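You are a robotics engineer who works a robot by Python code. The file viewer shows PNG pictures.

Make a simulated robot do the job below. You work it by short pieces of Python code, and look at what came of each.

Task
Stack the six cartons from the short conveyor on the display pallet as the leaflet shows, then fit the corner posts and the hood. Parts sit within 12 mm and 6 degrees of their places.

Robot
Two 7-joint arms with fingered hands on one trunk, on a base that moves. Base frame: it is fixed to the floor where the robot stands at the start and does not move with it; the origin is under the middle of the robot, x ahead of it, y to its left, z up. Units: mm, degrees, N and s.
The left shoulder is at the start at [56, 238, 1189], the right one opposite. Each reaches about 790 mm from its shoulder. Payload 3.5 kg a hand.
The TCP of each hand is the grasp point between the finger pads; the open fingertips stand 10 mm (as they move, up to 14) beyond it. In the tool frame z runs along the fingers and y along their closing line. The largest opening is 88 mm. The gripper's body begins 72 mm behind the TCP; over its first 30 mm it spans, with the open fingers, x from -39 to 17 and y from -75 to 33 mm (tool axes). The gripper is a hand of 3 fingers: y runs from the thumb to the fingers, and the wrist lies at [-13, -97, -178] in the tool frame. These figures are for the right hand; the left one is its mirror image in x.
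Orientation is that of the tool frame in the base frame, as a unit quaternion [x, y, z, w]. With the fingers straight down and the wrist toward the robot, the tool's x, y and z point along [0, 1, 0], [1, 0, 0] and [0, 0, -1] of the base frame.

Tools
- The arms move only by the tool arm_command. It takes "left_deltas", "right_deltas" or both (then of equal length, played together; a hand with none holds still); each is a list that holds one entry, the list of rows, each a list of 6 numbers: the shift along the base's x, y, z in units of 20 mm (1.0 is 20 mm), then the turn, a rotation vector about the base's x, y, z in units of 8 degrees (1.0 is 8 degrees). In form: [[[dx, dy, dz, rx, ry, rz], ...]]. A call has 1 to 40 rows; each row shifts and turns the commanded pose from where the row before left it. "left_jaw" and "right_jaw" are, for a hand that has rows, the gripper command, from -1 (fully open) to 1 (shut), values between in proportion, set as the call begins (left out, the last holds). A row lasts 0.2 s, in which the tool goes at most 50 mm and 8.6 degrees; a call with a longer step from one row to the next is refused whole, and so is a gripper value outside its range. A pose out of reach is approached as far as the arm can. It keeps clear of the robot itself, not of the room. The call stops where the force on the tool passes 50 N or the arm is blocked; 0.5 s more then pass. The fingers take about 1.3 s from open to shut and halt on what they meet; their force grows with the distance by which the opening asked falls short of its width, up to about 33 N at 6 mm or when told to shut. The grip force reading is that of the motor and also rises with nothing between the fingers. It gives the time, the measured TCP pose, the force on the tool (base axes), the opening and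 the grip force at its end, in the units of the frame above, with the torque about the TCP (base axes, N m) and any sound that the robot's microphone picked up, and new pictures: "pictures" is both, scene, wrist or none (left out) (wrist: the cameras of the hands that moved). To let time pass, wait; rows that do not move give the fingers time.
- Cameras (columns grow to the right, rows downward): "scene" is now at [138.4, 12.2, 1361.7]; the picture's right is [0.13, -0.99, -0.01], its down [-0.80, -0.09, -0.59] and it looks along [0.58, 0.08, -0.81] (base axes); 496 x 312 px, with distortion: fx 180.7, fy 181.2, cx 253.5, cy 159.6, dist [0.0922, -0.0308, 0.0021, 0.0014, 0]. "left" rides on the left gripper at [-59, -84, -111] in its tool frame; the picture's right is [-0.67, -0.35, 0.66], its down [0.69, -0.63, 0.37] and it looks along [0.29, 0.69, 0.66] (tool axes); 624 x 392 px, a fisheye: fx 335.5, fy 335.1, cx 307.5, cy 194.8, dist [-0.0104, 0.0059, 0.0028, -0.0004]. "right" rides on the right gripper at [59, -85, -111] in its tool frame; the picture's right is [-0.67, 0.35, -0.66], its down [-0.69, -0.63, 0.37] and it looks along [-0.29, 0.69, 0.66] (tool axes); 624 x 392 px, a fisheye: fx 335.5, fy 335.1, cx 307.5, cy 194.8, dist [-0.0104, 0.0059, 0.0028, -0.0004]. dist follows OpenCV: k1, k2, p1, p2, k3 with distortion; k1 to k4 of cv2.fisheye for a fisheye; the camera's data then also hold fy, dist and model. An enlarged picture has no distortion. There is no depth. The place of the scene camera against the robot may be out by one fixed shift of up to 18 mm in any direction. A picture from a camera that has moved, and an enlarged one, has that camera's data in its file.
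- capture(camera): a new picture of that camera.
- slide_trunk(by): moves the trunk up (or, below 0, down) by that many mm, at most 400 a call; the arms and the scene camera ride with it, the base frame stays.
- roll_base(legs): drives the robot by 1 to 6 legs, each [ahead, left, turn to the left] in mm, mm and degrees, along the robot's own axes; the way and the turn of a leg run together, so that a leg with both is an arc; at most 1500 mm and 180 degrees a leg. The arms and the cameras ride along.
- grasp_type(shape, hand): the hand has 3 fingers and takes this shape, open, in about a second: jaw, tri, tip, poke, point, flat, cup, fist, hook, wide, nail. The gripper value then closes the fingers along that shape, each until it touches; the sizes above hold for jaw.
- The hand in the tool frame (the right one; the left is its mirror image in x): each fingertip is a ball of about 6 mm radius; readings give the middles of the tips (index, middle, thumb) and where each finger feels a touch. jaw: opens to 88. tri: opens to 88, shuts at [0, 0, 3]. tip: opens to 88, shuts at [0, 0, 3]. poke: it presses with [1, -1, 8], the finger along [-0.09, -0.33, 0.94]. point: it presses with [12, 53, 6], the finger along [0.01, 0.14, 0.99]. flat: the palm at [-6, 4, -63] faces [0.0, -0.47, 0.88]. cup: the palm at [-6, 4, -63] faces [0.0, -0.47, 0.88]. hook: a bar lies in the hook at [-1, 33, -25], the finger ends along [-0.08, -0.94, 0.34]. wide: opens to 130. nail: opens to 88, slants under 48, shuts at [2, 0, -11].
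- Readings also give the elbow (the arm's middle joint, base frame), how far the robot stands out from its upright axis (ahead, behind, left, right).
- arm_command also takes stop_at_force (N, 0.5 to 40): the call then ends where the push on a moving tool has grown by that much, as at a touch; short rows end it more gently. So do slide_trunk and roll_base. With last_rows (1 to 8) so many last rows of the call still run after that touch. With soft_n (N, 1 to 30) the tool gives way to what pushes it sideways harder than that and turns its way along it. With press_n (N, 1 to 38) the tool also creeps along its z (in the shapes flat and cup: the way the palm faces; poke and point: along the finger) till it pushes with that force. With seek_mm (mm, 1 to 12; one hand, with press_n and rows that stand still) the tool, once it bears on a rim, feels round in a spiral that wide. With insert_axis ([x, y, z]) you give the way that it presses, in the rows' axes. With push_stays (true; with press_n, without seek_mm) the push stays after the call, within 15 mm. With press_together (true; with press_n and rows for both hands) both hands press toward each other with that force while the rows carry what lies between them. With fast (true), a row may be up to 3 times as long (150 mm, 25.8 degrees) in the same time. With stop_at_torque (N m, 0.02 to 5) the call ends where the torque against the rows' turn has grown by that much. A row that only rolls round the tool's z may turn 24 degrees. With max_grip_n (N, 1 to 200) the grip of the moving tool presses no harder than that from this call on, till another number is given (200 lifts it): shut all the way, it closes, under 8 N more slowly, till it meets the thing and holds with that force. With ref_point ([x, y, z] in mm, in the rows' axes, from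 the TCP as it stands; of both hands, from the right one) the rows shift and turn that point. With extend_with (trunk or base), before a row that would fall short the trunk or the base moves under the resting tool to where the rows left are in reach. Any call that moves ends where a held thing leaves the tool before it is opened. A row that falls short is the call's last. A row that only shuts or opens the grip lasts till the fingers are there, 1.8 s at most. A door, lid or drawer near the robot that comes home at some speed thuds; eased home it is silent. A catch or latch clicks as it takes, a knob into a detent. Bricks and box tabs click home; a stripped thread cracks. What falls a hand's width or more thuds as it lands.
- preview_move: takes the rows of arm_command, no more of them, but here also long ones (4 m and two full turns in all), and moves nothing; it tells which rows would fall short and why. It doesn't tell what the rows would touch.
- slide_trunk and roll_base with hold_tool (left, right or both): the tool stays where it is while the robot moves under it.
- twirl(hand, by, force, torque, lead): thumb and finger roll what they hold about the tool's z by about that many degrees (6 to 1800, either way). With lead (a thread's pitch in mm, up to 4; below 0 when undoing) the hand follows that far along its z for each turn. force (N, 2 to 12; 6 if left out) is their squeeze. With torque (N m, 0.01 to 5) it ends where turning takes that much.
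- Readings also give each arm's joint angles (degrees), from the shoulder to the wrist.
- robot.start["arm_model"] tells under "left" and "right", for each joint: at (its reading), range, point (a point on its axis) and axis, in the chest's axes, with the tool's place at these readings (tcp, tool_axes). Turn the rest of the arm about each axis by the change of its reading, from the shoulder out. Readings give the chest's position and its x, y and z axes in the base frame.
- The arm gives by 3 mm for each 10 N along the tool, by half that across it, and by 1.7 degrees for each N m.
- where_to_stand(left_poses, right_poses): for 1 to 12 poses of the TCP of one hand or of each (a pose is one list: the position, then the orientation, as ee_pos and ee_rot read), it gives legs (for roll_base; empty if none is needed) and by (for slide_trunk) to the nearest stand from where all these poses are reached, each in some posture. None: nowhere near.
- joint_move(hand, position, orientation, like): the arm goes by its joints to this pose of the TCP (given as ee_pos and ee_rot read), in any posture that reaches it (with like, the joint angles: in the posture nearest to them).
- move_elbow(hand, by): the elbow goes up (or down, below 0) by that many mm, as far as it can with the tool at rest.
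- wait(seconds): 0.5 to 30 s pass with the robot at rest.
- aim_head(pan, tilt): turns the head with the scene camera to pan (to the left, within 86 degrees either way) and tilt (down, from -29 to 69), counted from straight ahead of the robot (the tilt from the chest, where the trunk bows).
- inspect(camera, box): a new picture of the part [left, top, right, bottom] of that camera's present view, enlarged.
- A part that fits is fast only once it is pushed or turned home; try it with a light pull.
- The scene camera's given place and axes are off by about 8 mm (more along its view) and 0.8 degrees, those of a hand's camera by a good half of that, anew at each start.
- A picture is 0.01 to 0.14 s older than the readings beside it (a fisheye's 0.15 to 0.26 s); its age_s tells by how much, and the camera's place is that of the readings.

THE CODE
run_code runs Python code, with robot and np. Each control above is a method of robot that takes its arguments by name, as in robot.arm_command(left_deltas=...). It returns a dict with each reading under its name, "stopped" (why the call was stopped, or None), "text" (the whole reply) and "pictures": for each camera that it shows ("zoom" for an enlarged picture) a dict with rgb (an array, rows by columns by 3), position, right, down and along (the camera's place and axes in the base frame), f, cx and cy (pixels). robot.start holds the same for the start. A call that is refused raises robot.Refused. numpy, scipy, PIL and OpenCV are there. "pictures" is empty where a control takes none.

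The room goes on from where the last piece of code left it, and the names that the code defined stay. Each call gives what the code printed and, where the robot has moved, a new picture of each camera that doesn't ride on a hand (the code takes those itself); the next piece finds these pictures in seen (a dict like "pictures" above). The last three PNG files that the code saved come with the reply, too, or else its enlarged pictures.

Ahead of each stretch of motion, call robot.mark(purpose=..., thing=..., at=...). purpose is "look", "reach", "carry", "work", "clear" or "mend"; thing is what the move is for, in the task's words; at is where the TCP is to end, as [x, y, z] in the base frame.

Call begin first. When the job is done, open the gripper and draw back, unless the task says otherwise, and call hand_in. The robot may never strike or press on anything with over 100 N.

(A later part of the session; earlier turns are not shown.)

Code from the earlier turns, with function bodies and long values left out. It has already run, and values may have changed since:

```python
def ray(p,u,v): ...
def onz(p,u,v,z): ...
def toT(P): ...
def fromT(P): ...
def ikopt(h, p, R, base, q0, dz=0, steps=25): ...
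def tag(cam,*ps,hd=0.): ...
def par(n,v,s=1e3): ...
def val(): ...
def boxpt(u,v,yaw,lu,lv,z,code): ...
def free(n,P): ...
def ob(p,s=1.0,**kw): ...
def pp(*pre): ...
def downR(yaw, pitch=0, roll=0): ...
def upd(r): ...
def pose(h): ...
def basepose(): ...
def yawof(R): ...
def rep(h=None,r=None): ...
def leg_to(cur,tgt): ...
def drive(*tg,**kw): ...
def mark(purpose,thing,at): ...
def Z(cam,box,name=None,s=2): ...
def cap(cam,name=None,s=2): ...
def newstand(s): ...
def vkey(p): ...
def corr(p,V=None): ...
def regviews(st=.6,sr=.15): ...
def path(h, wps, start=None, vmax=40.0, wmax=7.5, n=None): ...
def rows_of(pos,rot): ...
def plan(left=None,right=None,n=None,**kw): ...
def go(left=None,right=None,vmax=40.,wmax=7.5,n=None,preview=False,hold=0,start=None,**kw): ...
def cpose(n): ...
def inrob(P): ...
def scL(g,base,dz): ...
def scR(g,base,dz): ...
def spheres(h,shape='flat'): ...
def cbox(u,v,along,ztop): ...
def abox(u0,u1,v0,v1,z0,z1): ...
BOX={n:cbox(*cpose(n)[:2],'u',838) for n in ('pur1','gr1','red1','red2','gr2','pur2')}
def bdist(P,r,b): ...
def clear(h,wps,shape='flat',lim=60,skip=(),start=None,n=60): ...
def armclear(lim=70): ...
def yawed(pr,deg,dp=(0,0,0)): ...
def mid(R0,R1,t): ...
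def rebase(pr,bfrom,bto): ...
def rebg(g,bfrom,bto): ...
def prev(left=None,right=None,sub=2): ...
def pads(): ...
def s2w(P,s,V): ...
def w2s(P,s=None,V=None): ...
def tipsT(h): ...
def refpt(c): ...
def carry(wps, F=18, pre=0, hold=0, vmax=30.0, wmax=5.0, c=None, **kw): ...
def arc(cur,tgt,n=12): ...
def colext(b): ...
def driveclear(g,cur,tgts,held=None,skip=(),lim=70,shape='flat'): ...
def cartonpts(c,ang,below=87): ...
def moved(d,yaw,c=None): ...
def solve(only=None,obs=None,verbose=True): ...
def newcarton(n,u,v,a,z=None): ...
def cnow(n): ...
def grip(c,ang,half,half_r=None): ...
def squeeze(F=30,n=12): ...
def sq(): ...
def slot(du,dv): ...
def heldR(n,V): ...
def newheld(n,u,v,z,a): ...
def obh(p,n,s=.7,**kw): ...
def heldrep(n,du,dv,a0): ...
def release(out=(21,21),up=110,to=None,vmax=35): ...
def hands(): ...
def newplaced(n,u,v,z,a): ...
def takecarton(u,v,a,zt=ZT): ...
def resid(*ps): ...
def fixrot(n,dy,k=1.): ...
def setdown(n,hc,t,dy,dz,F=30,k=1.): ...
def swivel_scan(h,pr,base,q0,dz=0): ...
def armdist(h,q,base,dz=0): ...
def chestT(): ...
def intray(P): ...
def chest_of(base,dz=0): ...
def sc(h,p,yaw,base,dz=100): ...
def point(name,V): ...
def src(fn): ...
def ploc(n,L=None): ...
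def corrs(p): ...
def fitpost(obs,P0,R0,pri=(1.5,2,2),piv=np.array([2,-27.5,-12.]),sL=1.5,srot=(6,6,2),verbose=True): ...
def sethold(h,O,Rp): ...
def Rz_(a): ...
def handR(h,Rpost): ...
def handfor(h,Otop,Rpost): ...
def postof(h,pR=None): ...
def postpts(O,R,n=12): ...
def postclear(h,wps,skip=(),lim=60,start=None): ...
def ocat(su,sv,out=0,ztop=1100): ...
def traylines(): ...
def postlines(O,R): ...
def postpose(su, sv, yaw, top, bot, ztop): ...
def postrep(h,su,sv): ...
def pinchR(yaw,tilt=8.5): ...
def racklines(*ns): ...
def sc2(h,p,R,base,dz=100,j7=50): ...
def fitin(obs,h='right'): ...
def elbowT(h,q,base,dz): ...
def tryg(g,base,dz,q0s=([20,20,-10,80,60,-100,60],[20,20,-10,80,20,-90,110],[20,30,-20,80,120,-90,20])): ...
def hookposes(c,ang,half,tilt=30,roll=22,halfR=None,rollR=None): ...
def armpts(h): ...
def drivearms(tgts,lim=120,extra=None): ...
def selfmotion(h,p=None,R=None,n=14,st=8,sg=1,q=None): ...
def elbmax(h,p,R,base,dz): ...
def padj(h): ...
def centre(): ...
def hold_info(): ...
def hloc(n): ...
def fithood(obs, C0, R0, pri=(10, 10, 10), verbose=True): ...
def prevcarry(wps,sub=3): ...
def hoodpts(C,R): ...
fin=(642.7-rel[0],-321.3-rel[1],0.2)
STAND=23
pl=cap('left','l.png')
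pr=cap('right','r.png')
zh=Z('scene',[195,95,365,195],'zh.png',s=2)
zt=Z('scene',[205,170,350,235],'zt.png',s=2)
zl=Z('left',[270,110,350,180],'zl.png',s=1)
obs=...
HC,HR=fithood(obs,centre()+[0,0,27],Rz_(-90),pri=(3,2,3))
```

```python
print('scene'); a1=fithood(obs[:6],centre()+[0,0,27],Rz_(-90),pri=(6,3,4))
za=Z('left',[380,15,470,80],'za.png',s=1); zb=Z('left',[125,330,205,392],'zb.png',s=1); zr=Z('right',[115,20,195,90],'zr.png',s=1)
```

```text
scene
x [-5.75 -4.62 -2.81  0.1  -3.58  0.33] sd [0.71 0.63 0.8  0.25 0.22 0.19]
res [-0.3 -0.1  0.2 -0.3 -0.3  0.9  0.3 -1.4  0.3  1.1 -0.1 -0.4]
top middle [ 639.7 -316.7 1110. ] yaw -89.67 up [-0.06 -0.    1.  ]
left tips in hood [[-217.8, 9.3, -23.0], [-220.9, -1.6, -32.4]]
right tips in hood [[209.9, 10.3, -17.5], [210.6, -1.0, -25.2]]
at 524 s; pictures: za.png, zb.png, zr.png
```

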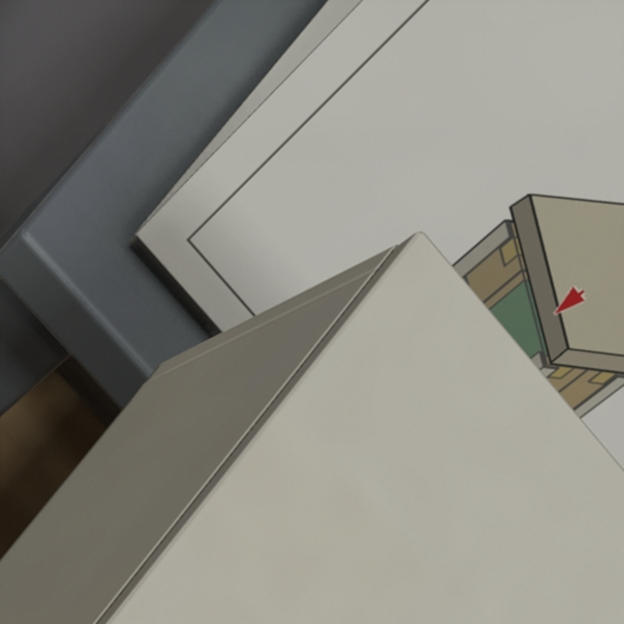

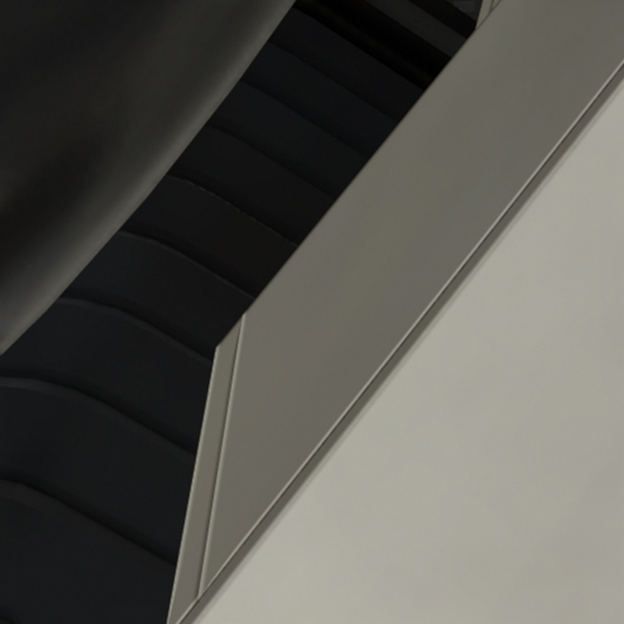

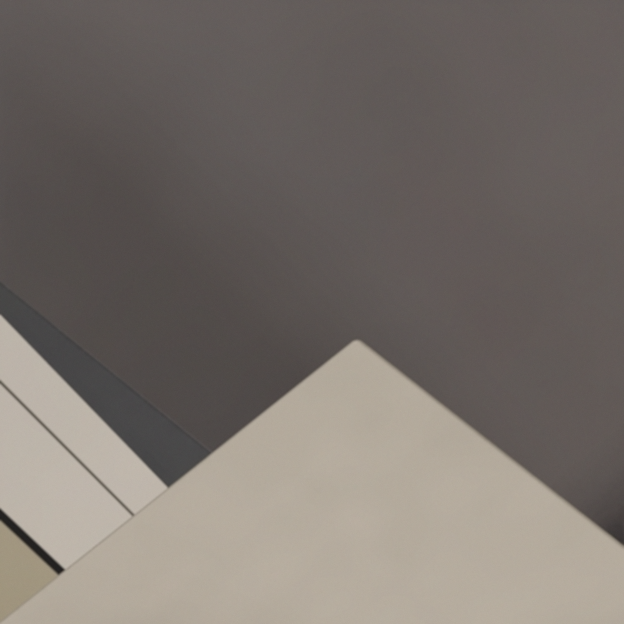

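```python
obs2=[(za,'FL',419,232,.4),(za,'FL_b',161,363,.4),(zb,'FR_b',216,347,.4),(zr,'BL',357,338,.4),(zl,'FL_b-FR_b',623,66,.4),(zl,'FL_b-FR_b',247,527,.4),(zr,'BL-BR',623,547,.4),(zr,'FL-BL',0,621,.4),(za,'FL-BL',623,470,.4)]
a2=fithood(obs2,centre()+[0,0,27],Rz_(-90),pri=(6,3,4))
print('tray BL by left camera',onz(corrs(zl),247,265,773.6).round(1),slot(140.9,206.4)[0].round(1))
# post BL: outer corner edge and leg-end edge, both on the left face
def onv(p,u_,v_,z): return onz(corrs(p),u_,v_,z)
for nm,pts in (('OC edge',((267,283),(623,54))),('leg end',((135,438),(455,269)))):
    for z in (773.6,900,1025):
        (o,d1),(o,d2)=[ray(corrs(zl),*q) for q in pts]; n=np.cross(d1,d2); u0=777.5 if nm=='OC edge' else 733.1
        print(nm,z,'v',(o[1]-(n[0]*(u0-o[0])+n[2]*(z-o[2]))/n[1]).round(1),end='; ')
    print()
print('seat',ocat(1,1).round(1))
```

```text
x [-5.95 -4.32 -4.41 -0.29 -3.33  0.26] sd [2.25 0.33 1.23 0.23 1.24 0.27]
res [ 0.3 -0.1 -0.   1.5 -0.2 -0.7  0.  -0.7 -0.8 -0.4  1.1 -0.2  0.2]
top middle [ 639.5 -316.4 1108.4] yaw -89.75 up [-0.06  0.01  1.  ]
left tips in hood [[-217.6, 9.5, -19.8], [-220.8, -1.3, -29.3]]
right tips in hood [[210.0, 10.9, -17.3], [210.7, -0.4, -25.0]]
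tray BL by left camera [ 781.7 -114.8  773.6] [ 781.6 -114.9]
OC edge 773.6 v -119.5; OC edge 900 v -119.5; OC edge 1025 v -119.4; 
leg end 773.6 v -119.5; leg end 900 v -119.4; leg end 1025 v -119.3; 
seat [ 776.6 -120.  1100. ]
at 524 s; pictures: none, as the robot has not moved
```

```python
wps=[((0.7,-5,-6),0,(0.15,3.4,0)),((0.7,-5,-26),0,(0.15,3.4,0))]
prevcarry(wps)
r=carry(wps,F=20,vmax=6,wmax=1,hold=2); hold_info()
zh=Z('scene',[195,100,365,200],'zh.png',s=2); za=Z('left',[380,15,470,80],'za.png',s=1); zb=Z('left',[125,330,205,392],'zb.png',s=1); zr=Z('right',[115,20,195,90],s=1)
```

```text
every row is in reach
t=529.1 left p=[ 627.  -128.  1098.1] yaw=52.3 z=[ 0.23 -0.86 -0.45] F=[-0.7 20.  -1. ] T=[0.79 0.03 0.3 ] open=85.6 grip=0.2 q=[ 43.  44. -42.  96.  79. -76. 153.] elbow=[ 321.  169. 1214.]
t=529.1 right p=[ 634.2 -497.7 1086.4] yaw=-74.4 z=[ 0.38  0.53 -0.76] F=[ -0.  -18.8  -0.5] T=[-0.53 -0.01 -0.21] open=80.5 grip=0.0 q=[  38.   48.  -33.   98.   72. -101.  161.] elbow=[ 296. -666. 1218.]
  > left_touch: [[-4.8, 43.2, 6.1], [13.3, 52.1, 9.0], -]
  > right_touch: [[4.9, 45.4, 3.2], [-9.6, 46.3, 4.3], -]
  > left joints allow a turn about the tool's z of: [190.0, -70.0]
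  > right joints allow a turn about the tool's z of: [10.0, -360.0]
centre [ 644.9 -322.2 1059.6] moved [ -0.6 -10.1 -26.1]
left tips(tool) [[-5.0, 45.5, 3.7], [8.9, 50.2, 2.8], [-0.4, -50.6, 1.4]] world [[650.1, -108.2, 1063.7], [639.4, -105.0, 1054.2]] touch [[-4.8, 43.2, 6.1], [13.3, 52.1, 9.0], None]
right tips(tool) [[4.7, 48.2, 2.5], [-8.8, 49.5, 3.0], [-0.2, -50.2, 1.0]] world [[650.8, -537.3, 1063.8], [639.3, -538.2, 1056.8]] touch [[4.9, 45.4, 3.2], [-9.6, 46.3, 4.3], None]
pad distance 431.1 sq ([20.1, 18.8], 1.5)
at 532 s; pictures: scene, zh.png, za.png, zb.png
```

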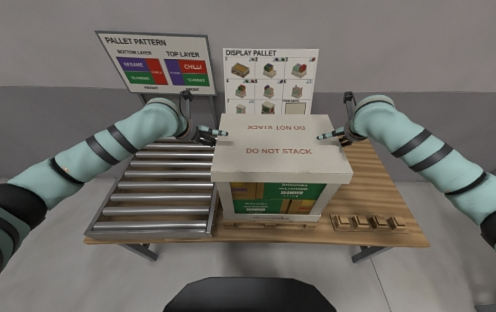

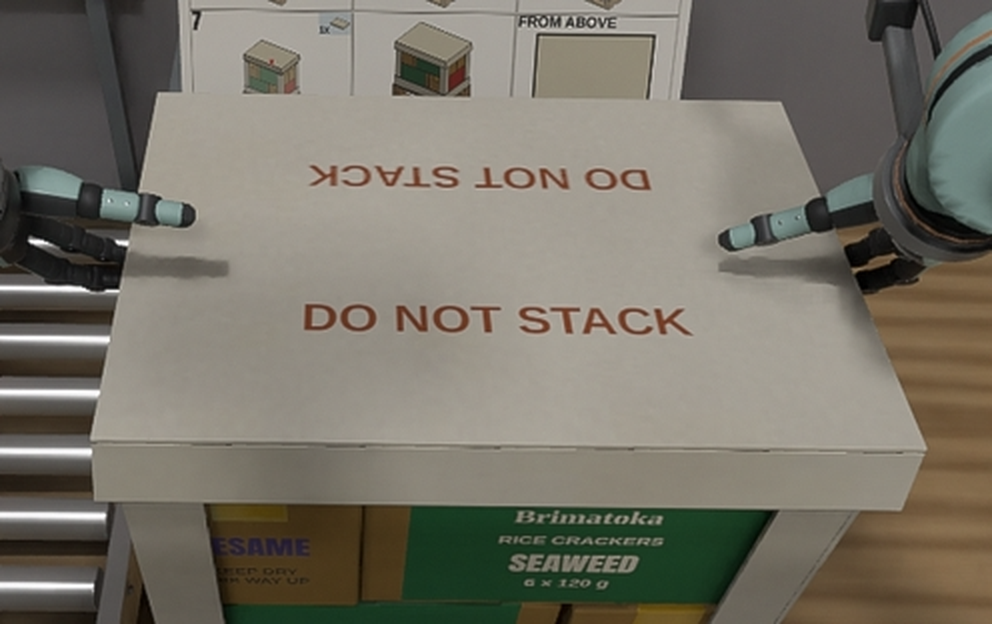

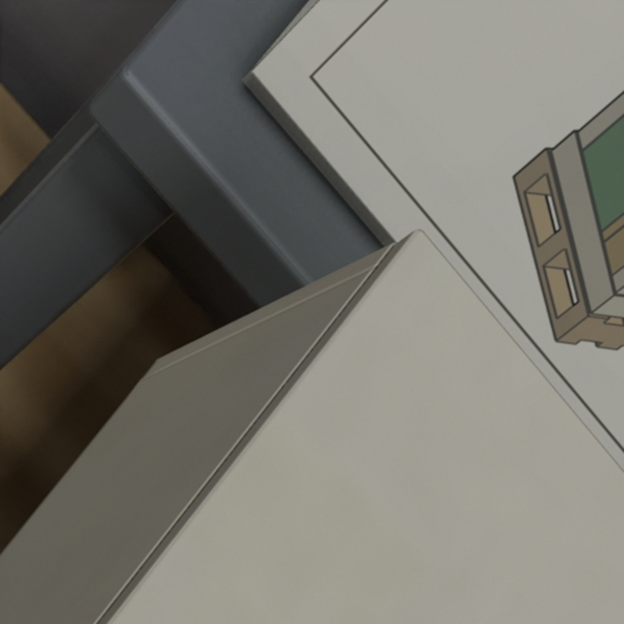

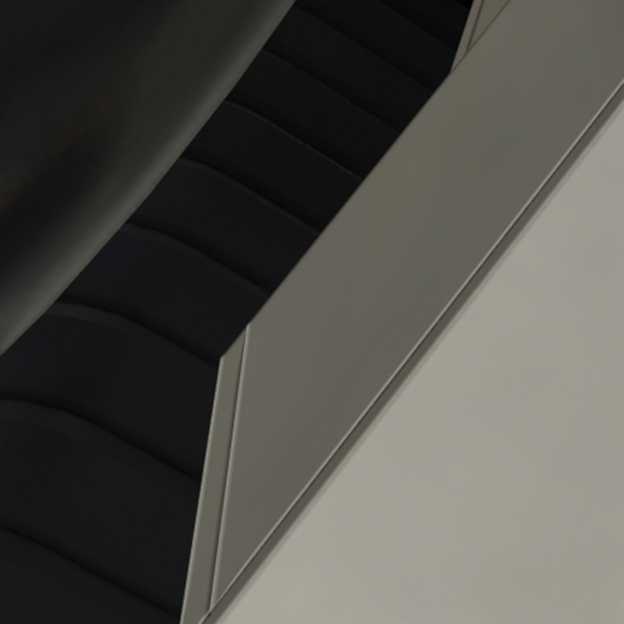

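```python
obs=[(zh,'FL',158,93,.7),(zh,'BL',780,101,.7),(zh,'BR',926,450,.7),(zh,'FR',91,439,.7),(zh,'FR_b',95,501,.7),(zh,'BR_b',902,511,.7)]
a1=fithood(obs,centre()+[0,0,25],Rz_(-90),pri=(6,5,4))
obs2=[(za,'FL',417,230,.7),(za,'FL_b',158,360,.7),(zb,'FR_b',221,358,.7)]
HC,HR=fithood(obs+obs2,centre()+[0,0,25],Rz_(-90),pri=(6,5,4))
print('hood rim corners',[(HC+HR@hloc(k+'_b')).round(1).tolist() for k in ('FR','BR','FL','BL')])
```

```text
x [-1.63 -0.07 -2.41  0.17  0.57  0.26] sd [0.74 0.42 0.79 0.23 0.2  0.16]
res [ 0.2 -0.3 -0.5  1.   0.3  0.4 -0.8 -0.2  0.2  0.1  0.6 -1.4]
top middle [ 643.3 -322.2 1082.2] yaw -89.74 up [ 0.01 -0.    1.  ]
left tips in hood [[-214.0, 8.0, -19.1], [-217.2, -2.6, -28.7]]
right tips in hood [[215.2, 6.8, -17.7], [216.0, -4.7, -24.9]]
x [-1.81 -0.09 -2.34  0.12  0.61  0.22] sd [0.51 0.32 0.56 0.15 0.16 0.11]
res [-0.1 -0.1 -0.5  1.3  0.3  0.6 -0.9 -0.3  0.1  0.1  0.5 -1.1  0.5 -0.8 -0.1 -0.1  0.2  0.3]
top middle [ 643.1 -322.3 1082.3] yaw -89.78 up [ 0.01 -0.    1.  ]
left tips in hood [[-214.0, 8.1, -19.0], [-217.2, -2.6, -28.6]]
right tips in hood [[215.1, 7.1, -17.9], [215.9, -4.4, -25.1]]
hood rim corners [[494.0, -109.6, 1036.5], [495.7, -535.8, 1035.6], [789.5, -108.5, 1033.4], [791.1, -534.7, 1032.5]]
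at 532 s; pictures: none, as the robot has not moved
```

```python
def plain(d,n,rv=(0,0,0),hold=2):
    row=list(map(float,np.r_[fromT(np.array(d,float))/20,fromT(np.array(rv,float))/8]/n)); rows=[row]*n+[[0.]*6]*hold; c=centre()
    r=upd(robot.arm_command(left_deltas=[rows],right_deltas=[rows],ref_point=refpt(c))); rep('left'); rep('right',r); print('moved',(centre()-c).round(1)); hold_info(); return r
r=plain((-.8,.8,-22),6,rv=(0,-.4,0))
zh=Z('scene',[195,100,365,200],'zh.png',s=2); zb=Z('left',[125,310,215,392],'zb.png',s=1); zl=Z('left',[290,30,430,160],'zl.png',s=1)
```

```text
t=536.1 left p=[ 623.9 -127.5 1076.2] yaw=52.2 z=[ 0.23 -0.86 -0.45] F=[ 0.3 19.  -1.4] T=[0.78 0.04 0.35] open=85.7 grip=0.0 q=[ 41.  42. -42.  95.  77. -73. 151.] elbow=[ 312.  164. 1208.]
t=536.1 right p=[ 634.6 -495.  1063.5] yaw=-74.3 z=[ 0.38  0.53 -0.76] F=[  0.5 -20.2  -1. ] T=[-0.5   0.02 -0.22] open=80.5 grip=0.0 q=[ 36.  47. -34.  97.  68. -98. 160.] elbow=[ 294. -667. 1210.]
  > left_touch: [[-5.1, 44.7, 5.7], [12.4, 52.1, 9.3], -]
  > right_touch: [[4.8, 45.6, 3.7], [-8.9, 47.8, 5.1], -]
  > left joints allow a turn about the tool's z of: [170.0, -70.0]
  > right joints allow a turn about the tool's z of: [20.0, -360.0]
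moved [ -1.2   1.1 -22.7]
left tips(tool) [[-5.0, 45.5, 3.7], [8.9, 50.2, 2.8], [-0.4, -50.6, 1.4]] world [[647.0, -107.8, 1041.7], [636.2, -104.6, 1032.2]] touch [[-5.1, 44.7, 5.7], [12.4, 52.1, 9.3], None]
right tips(tool) [[5.5, 49.5, 1.9], [-9.4, 50.4, 3.4], [-0.2, -50.2, 1.0]] world [[652.0, -535.9, 1041.1], [639.5, -535.9, 1032.8]] touch [[4.8, 45.6, 3.7], [-8.9, 47.8, 5.1], None]
pad distance 429.8 sq ([19.0, 20.2], 2.4)
at 538 s; pictures: scene, zh.png, zb.png, zl.png
```

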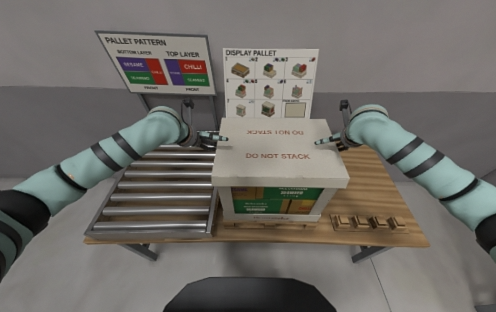

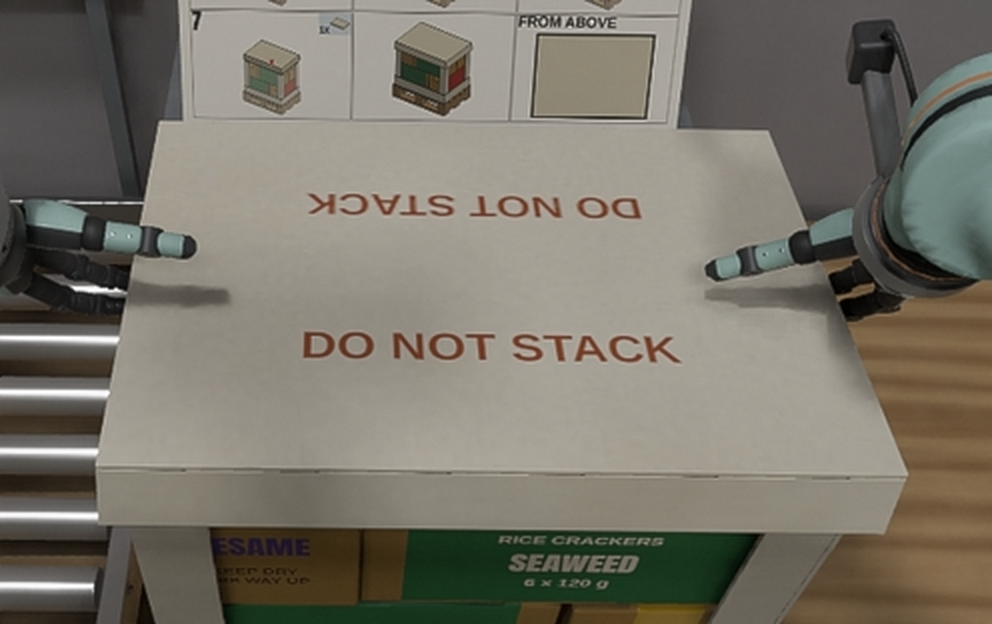

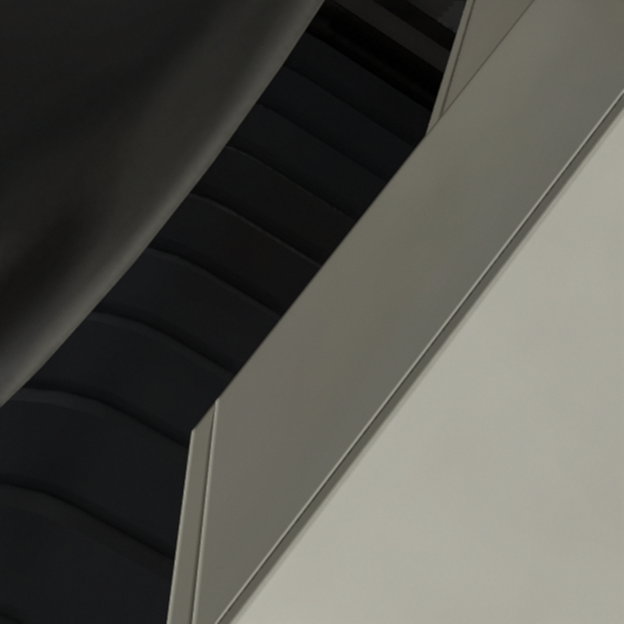

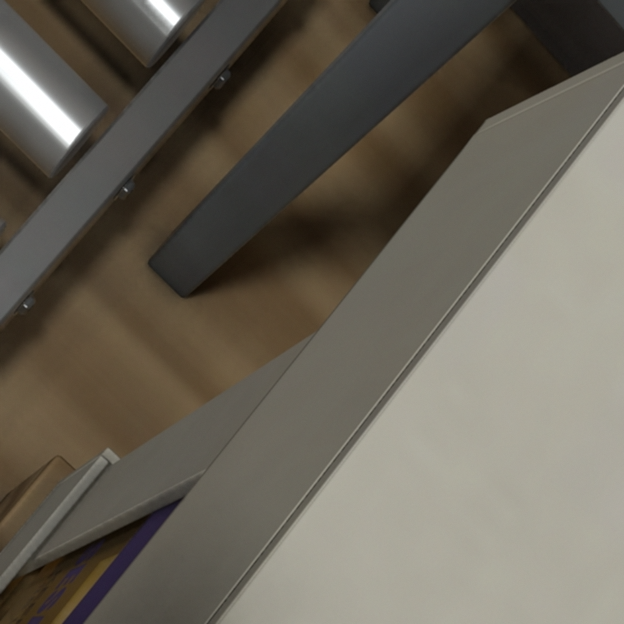

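```python
r=plain((0,0,-28),7)
zh=Z('scene',[195,105,365,205],'zh.png',s=2)
```

```text
t=542.3 left p=[ 623.5 -128.5 1047.1] yaw=52.2 z=[ 0.23 -0.86 -0.45] F=[ 0.1 19.5  0.2] T=[ 0.76 -0.03  0.34] open=85.5 grip=0.0 q=[ 39.  40. -43.  92.  74. -70. 148.] elbow=[ 311.  159. 1193.]
t=542.3 right p=[ 634.  -495.3 1036. ] yaw=-74.1 z=[ 0.39  0.53 -0.76] F=[  0.2 -18.8  -0.1] T=[-0.52 -0.02 -0.2 ] open=80.3 grip=0.1 q=[ 34.  45. -35.  94.  63. -93. 157.] elbow=[ 286. -662. 1197.]
  > left_touch: [[-5.6, 43.6, 6.9], [12.6, 52.3, 9.1], -]
  > right_touch: [[5.5, 46.2, 4.6], [-9.0, 47.0, 4.6], -]
  > left joints allow a turn about the tool's z of: [160.0, -70.0]
  > right joints allow a turn about the tool's z of: [20.0, -360.0]
moved [ -0.4  -0.3 -28. ]
left tips(tool) [[-5.0, 45.5, 3.7], [8.9, 50.2, 2.8], [-0.4, -50.6, 1.4]] world [[646.6, -108.8, 1012.7], [635.9, -105.7, 1003.1]] touch [[-5.6, 43.6, 6.9], [12.6, 52.3, 9.1], None]
right tips(tool) [[5.6, 47.5, 2.4], [-9.4, 50.4, 3.4], [-0.2, -50.2, 1.0]] world [[651.4, -534.4, 1014.5], [639.2, -536.4, 1005.6]] touch [[5.5, 46.2, 4.6], [-9.0, 47.0, 4.6], None]
pad distance 428.2 sq ([19.5, 18.8], -0.1)
at 543 s; pictures: scene, zh.png
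```

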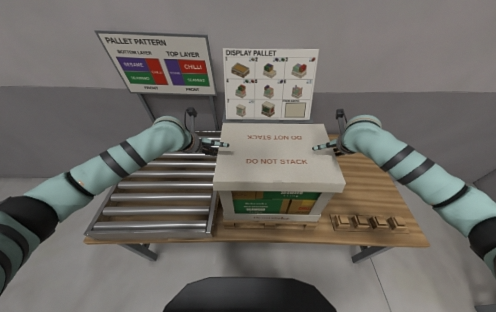

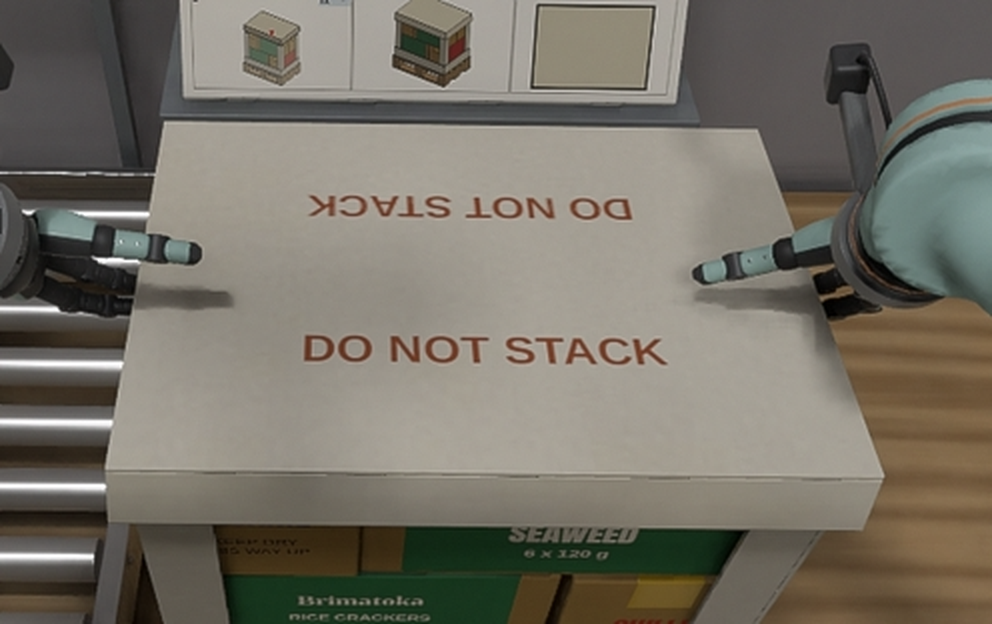

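```python
obs=[(zh,'FL',164,121,.7),(zh,'BL',758,128,.7),(zh,'BR',884,477,.7),(zh,'FR',106,468,.7),(zh,'FR_b',109,522,.7),(zh,'BR_b',863,530,.7)]
HC,HR=fithood(obs,centre()+[0,0,23],Rz_(-90),pri=(6,5,4))
BOX['hood']=abox(642-148,642+148,-321.5-213,-321.5+213,982,1032)
pL,RLm=pose('left'); pR,RRm=pose('right')
WL=[(pL+[0,30,2],RLm),(pL+[-15,55,55],RLm),(pL+[-130,130,90],RLm)]; WR=[(pR+[0,-30,2],RRm),(pR+[-15,-55,55],RRm),(pR+[-130,-150,90],RRm)]
clear('left',WL[1:],shape='jaw',start=WL[0]); clear('right',WR[1:],shape='jaw',start=WR[0]); prev(left=WL,right=WR)
```

```text
x [-1.1   0.08  1.18  0.14 -0.32  0.32] sd [0.7  0.43 0.82 0.24 0.21 0.14]
res [ 0.3  0.3 -0.4  0.2  0.1  0.5 -1.  -0.3  0.2  0.1  0.5 -1. ]
top middle [ 642.2 -321.2 1033.1] yaw -89.68 up [-0.01 -0.    1.  ]
left tips in hood [[-212.4, 5.5, -21.0], [-215.5, -5.3, -30.5]]
right tips in hood [[213.3, 8.0, -18.2], [215.2, -4.4, -27.0]]
left clearance {'F': 41, 'hood': 23}
right clearance {'D': 30, 'E': 35, 'hood': 22}
every row is in reach
at 546 s; pictures: scene
```

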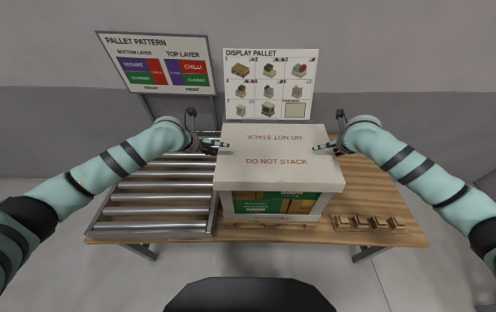

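```python
mark('clear','hood',WR[-1][0])
rows={}
for h,Wh,sg in (('left',WL,1),('right',WR,-1)):
    first=[list(map(float,np.r_[fromT([0,sg*d,z])/20,0,0,0])) for d,z in ((4,-.5),(6,0),(9,.5),(11,2))]
    rows[h+'_deltas']=[first+rows_of(*path(h,Wh[1:],start=Wh[0],n=9))]
r=upd(robot.arm_command(**rows)); rep(None,r)
ps=cap('scene','s.png'); pl=cap('left','l.png'); pr=cap('right','r.png')
```

```text
t=549.1 left p=[ 495.3   -6.1 1139.7] yaw=50.3 z=[ 0.22 -0.88 -0.42] F=[0.1 0.4 0.5] T=[ 0.03 -0.02 -0.03] open=80.9 grip=0.2 q=[ 18.  76. -26. 125.  92. -64. 146.] elbow=[ 184.  287. 1291.]
t=549.1 right p=[ 501.9 -636.8 1125.2] yaw=-73.1 z=[ 0.38  0.55 -0.74] F=[0.4 0.2 0.3] T=[0. 0. 0.] open=81.7 grip=0.1 q=[  3.  80.  -8. 119.  84. -81. 148.] elbow=[ 135. -772. 1304.]
  > left joints allow a turn about the tool's z of: [360.0, -70.0]
  > right joints allow a turn about the tool's z of: [30.0, -360.0]
at 552 s; pictures: scene, s.png, l.png, r.png
```

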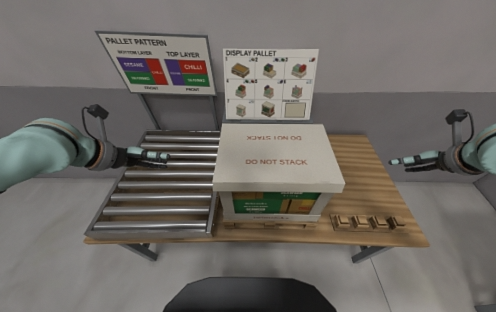

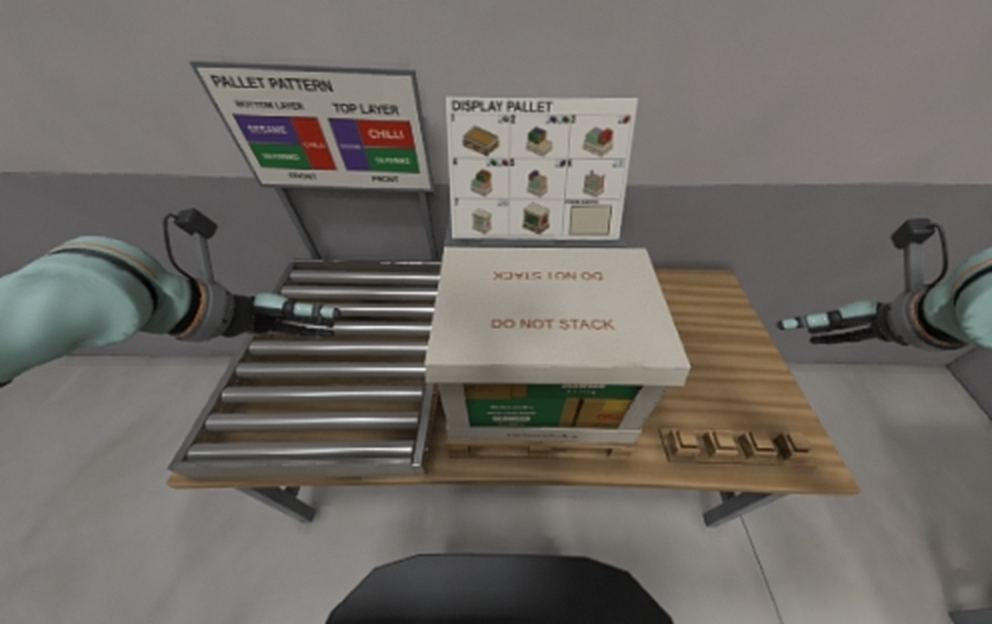

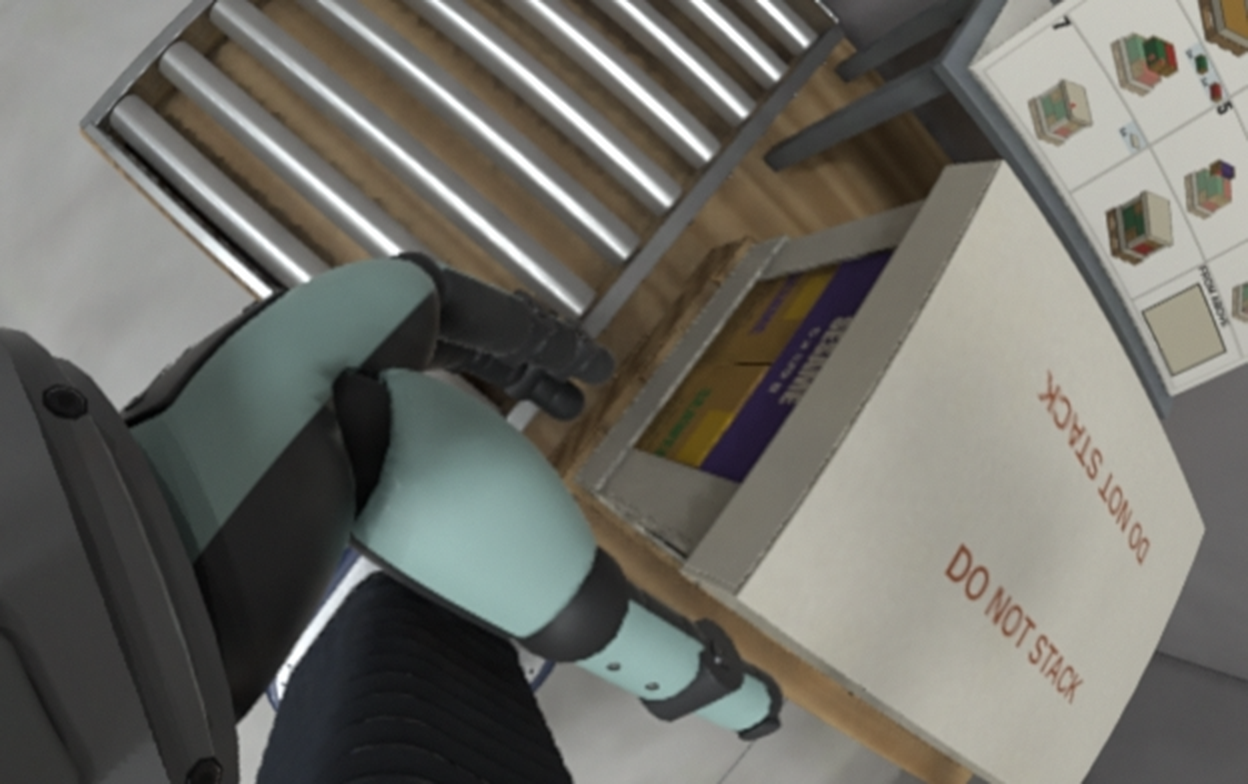

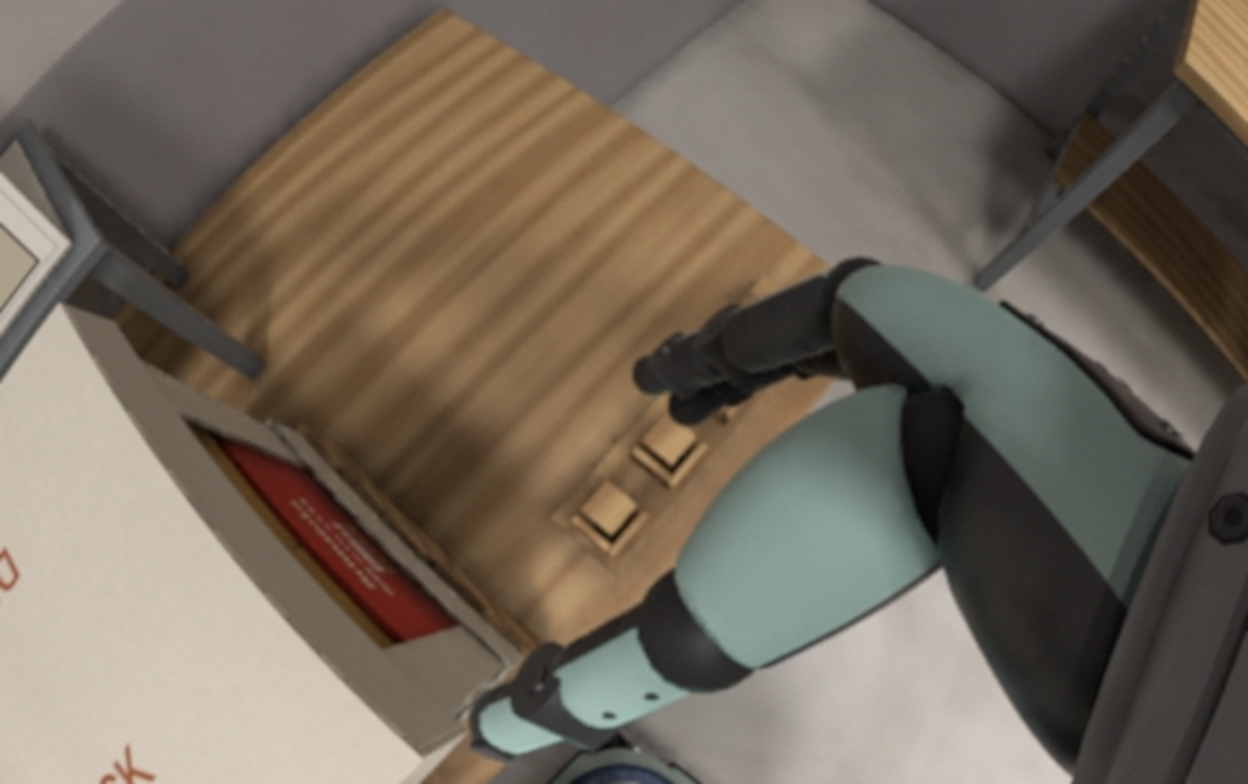

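```python
zh=Z('scene',[190,110,370,235],'zh.png',s=2); z2=Z('scene',[215,42,325,124],'leaf.png',s=2); z3=Z('scene',[90,25,222,100],'sign.png',s=2)
```

```text
at 556 s; pictures: zh.png, leaf.png, sign.png
```

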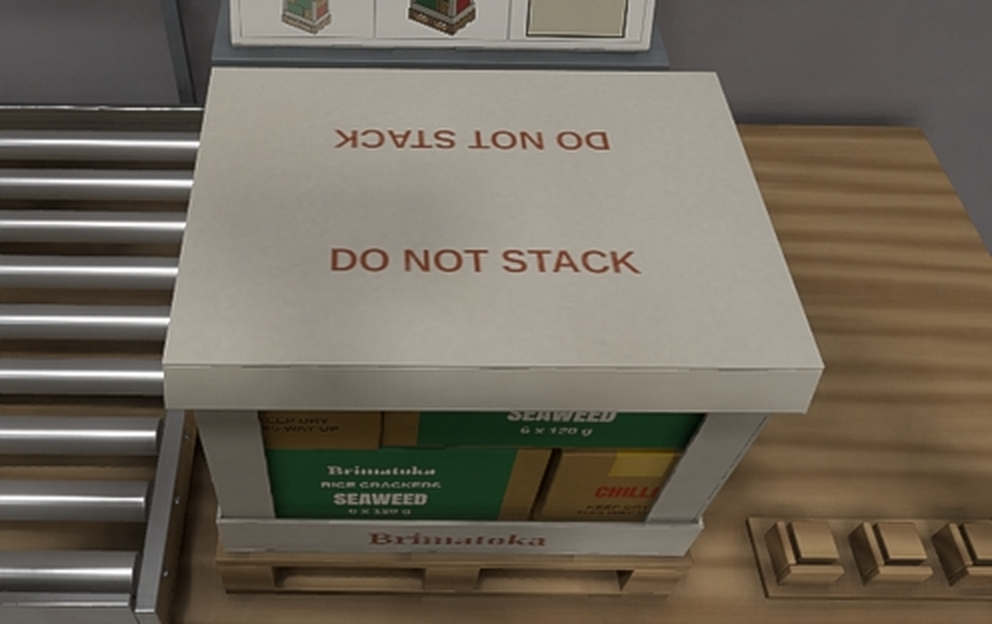

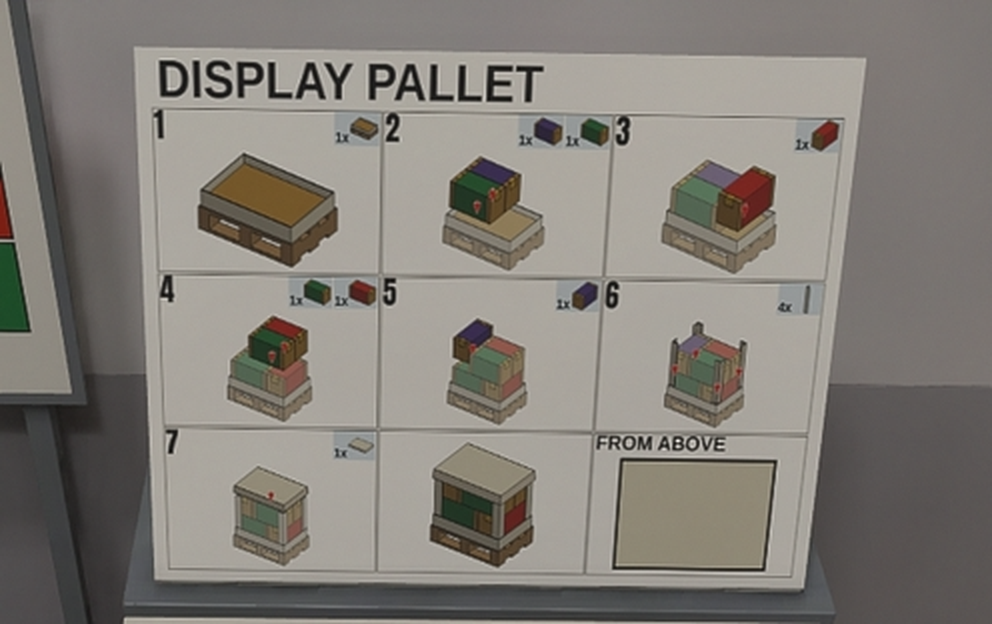

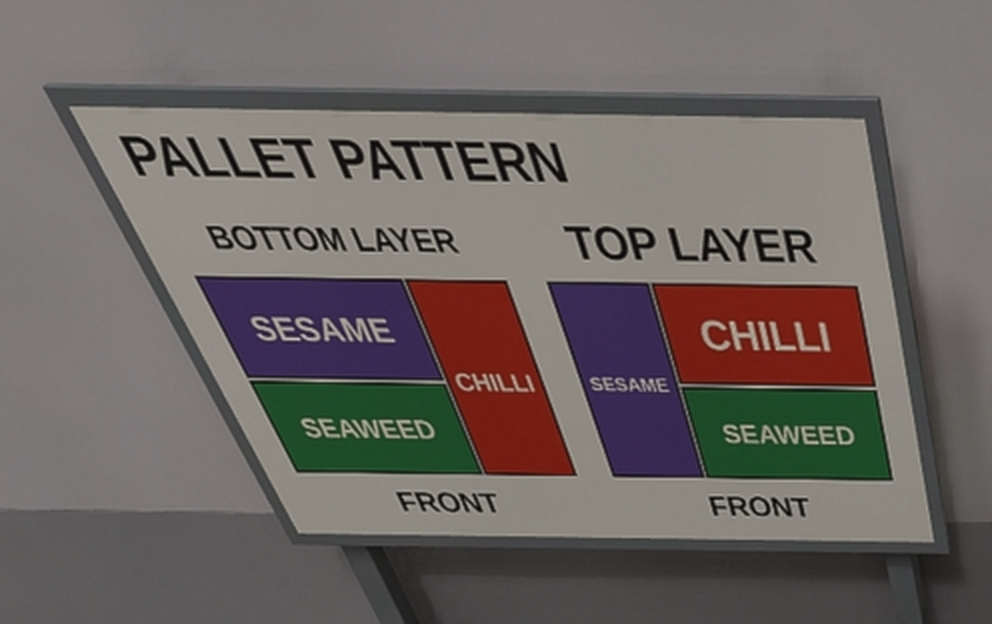

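```python
obs=[(zh,'FL',212,68,.8),(zh,'BL',716,72,.8),(zh,'BR',824,366,.8),(zh,'FR',163,363,.8),(zh,'FR_b',165,408,.8),(zh,'BR_b',807,413,.8),
     (pl,'FL',1002,160,1),(pl,'FR',737,597,.8),(pl,'BL',1205,528,1.5),(pl,'FL_b',946,165,1),(pl,'FR_b',681,570,.8),(pr,'BL',61,304,1),(pr,'BR',421,757,1)]
HC,HR=fithood(obs,np.array([642,-321.5,1031.]),Rz_(-90),pri=(8,8,8))
print('tray',slot(0,0),'tray front corners',onz(corrs(zh),216,521,773.6).round(1),onz(corrs(zh),703,523,773.6).round(1))
```

```text
x [-1.55  2.34  0.76 -0.11 -0.01  0.54] sd [0.45 0.34 0.58 0.14 0.18 0.09]
res [-0.3  0.7 -0.6 -0.3 -0.4  0.2  0.  -0.2  0.6  1.1  1.2 -1.6  0.9 -0.3 -0.1 -0.1 -0.3 -0.3 -0.   0.7 -0.5  0.2  0.6 -0.3 -1.5  0. ]
top middle [ 640.5 -319.2 1031.8] yaw -89.46 up [-0.  0.  1.]
left tips in hood [[-335.9, -117.2, 71.7], [-335.4, -130.5, 64.7]]
right tips in hood [[354.7, -124.4, 70.0], [356.7, -136.2, 61.3]]
tray (array([ 641.76, -321.98]), 0.2842456356215355) tray front corners [ 501.5 -114.5  773.6] [ 505.7 -529.4  773.6]
at 556 s; pictures: none, as the robot has not moved
```

Request:
hand_in()

```text
Handed in.
```

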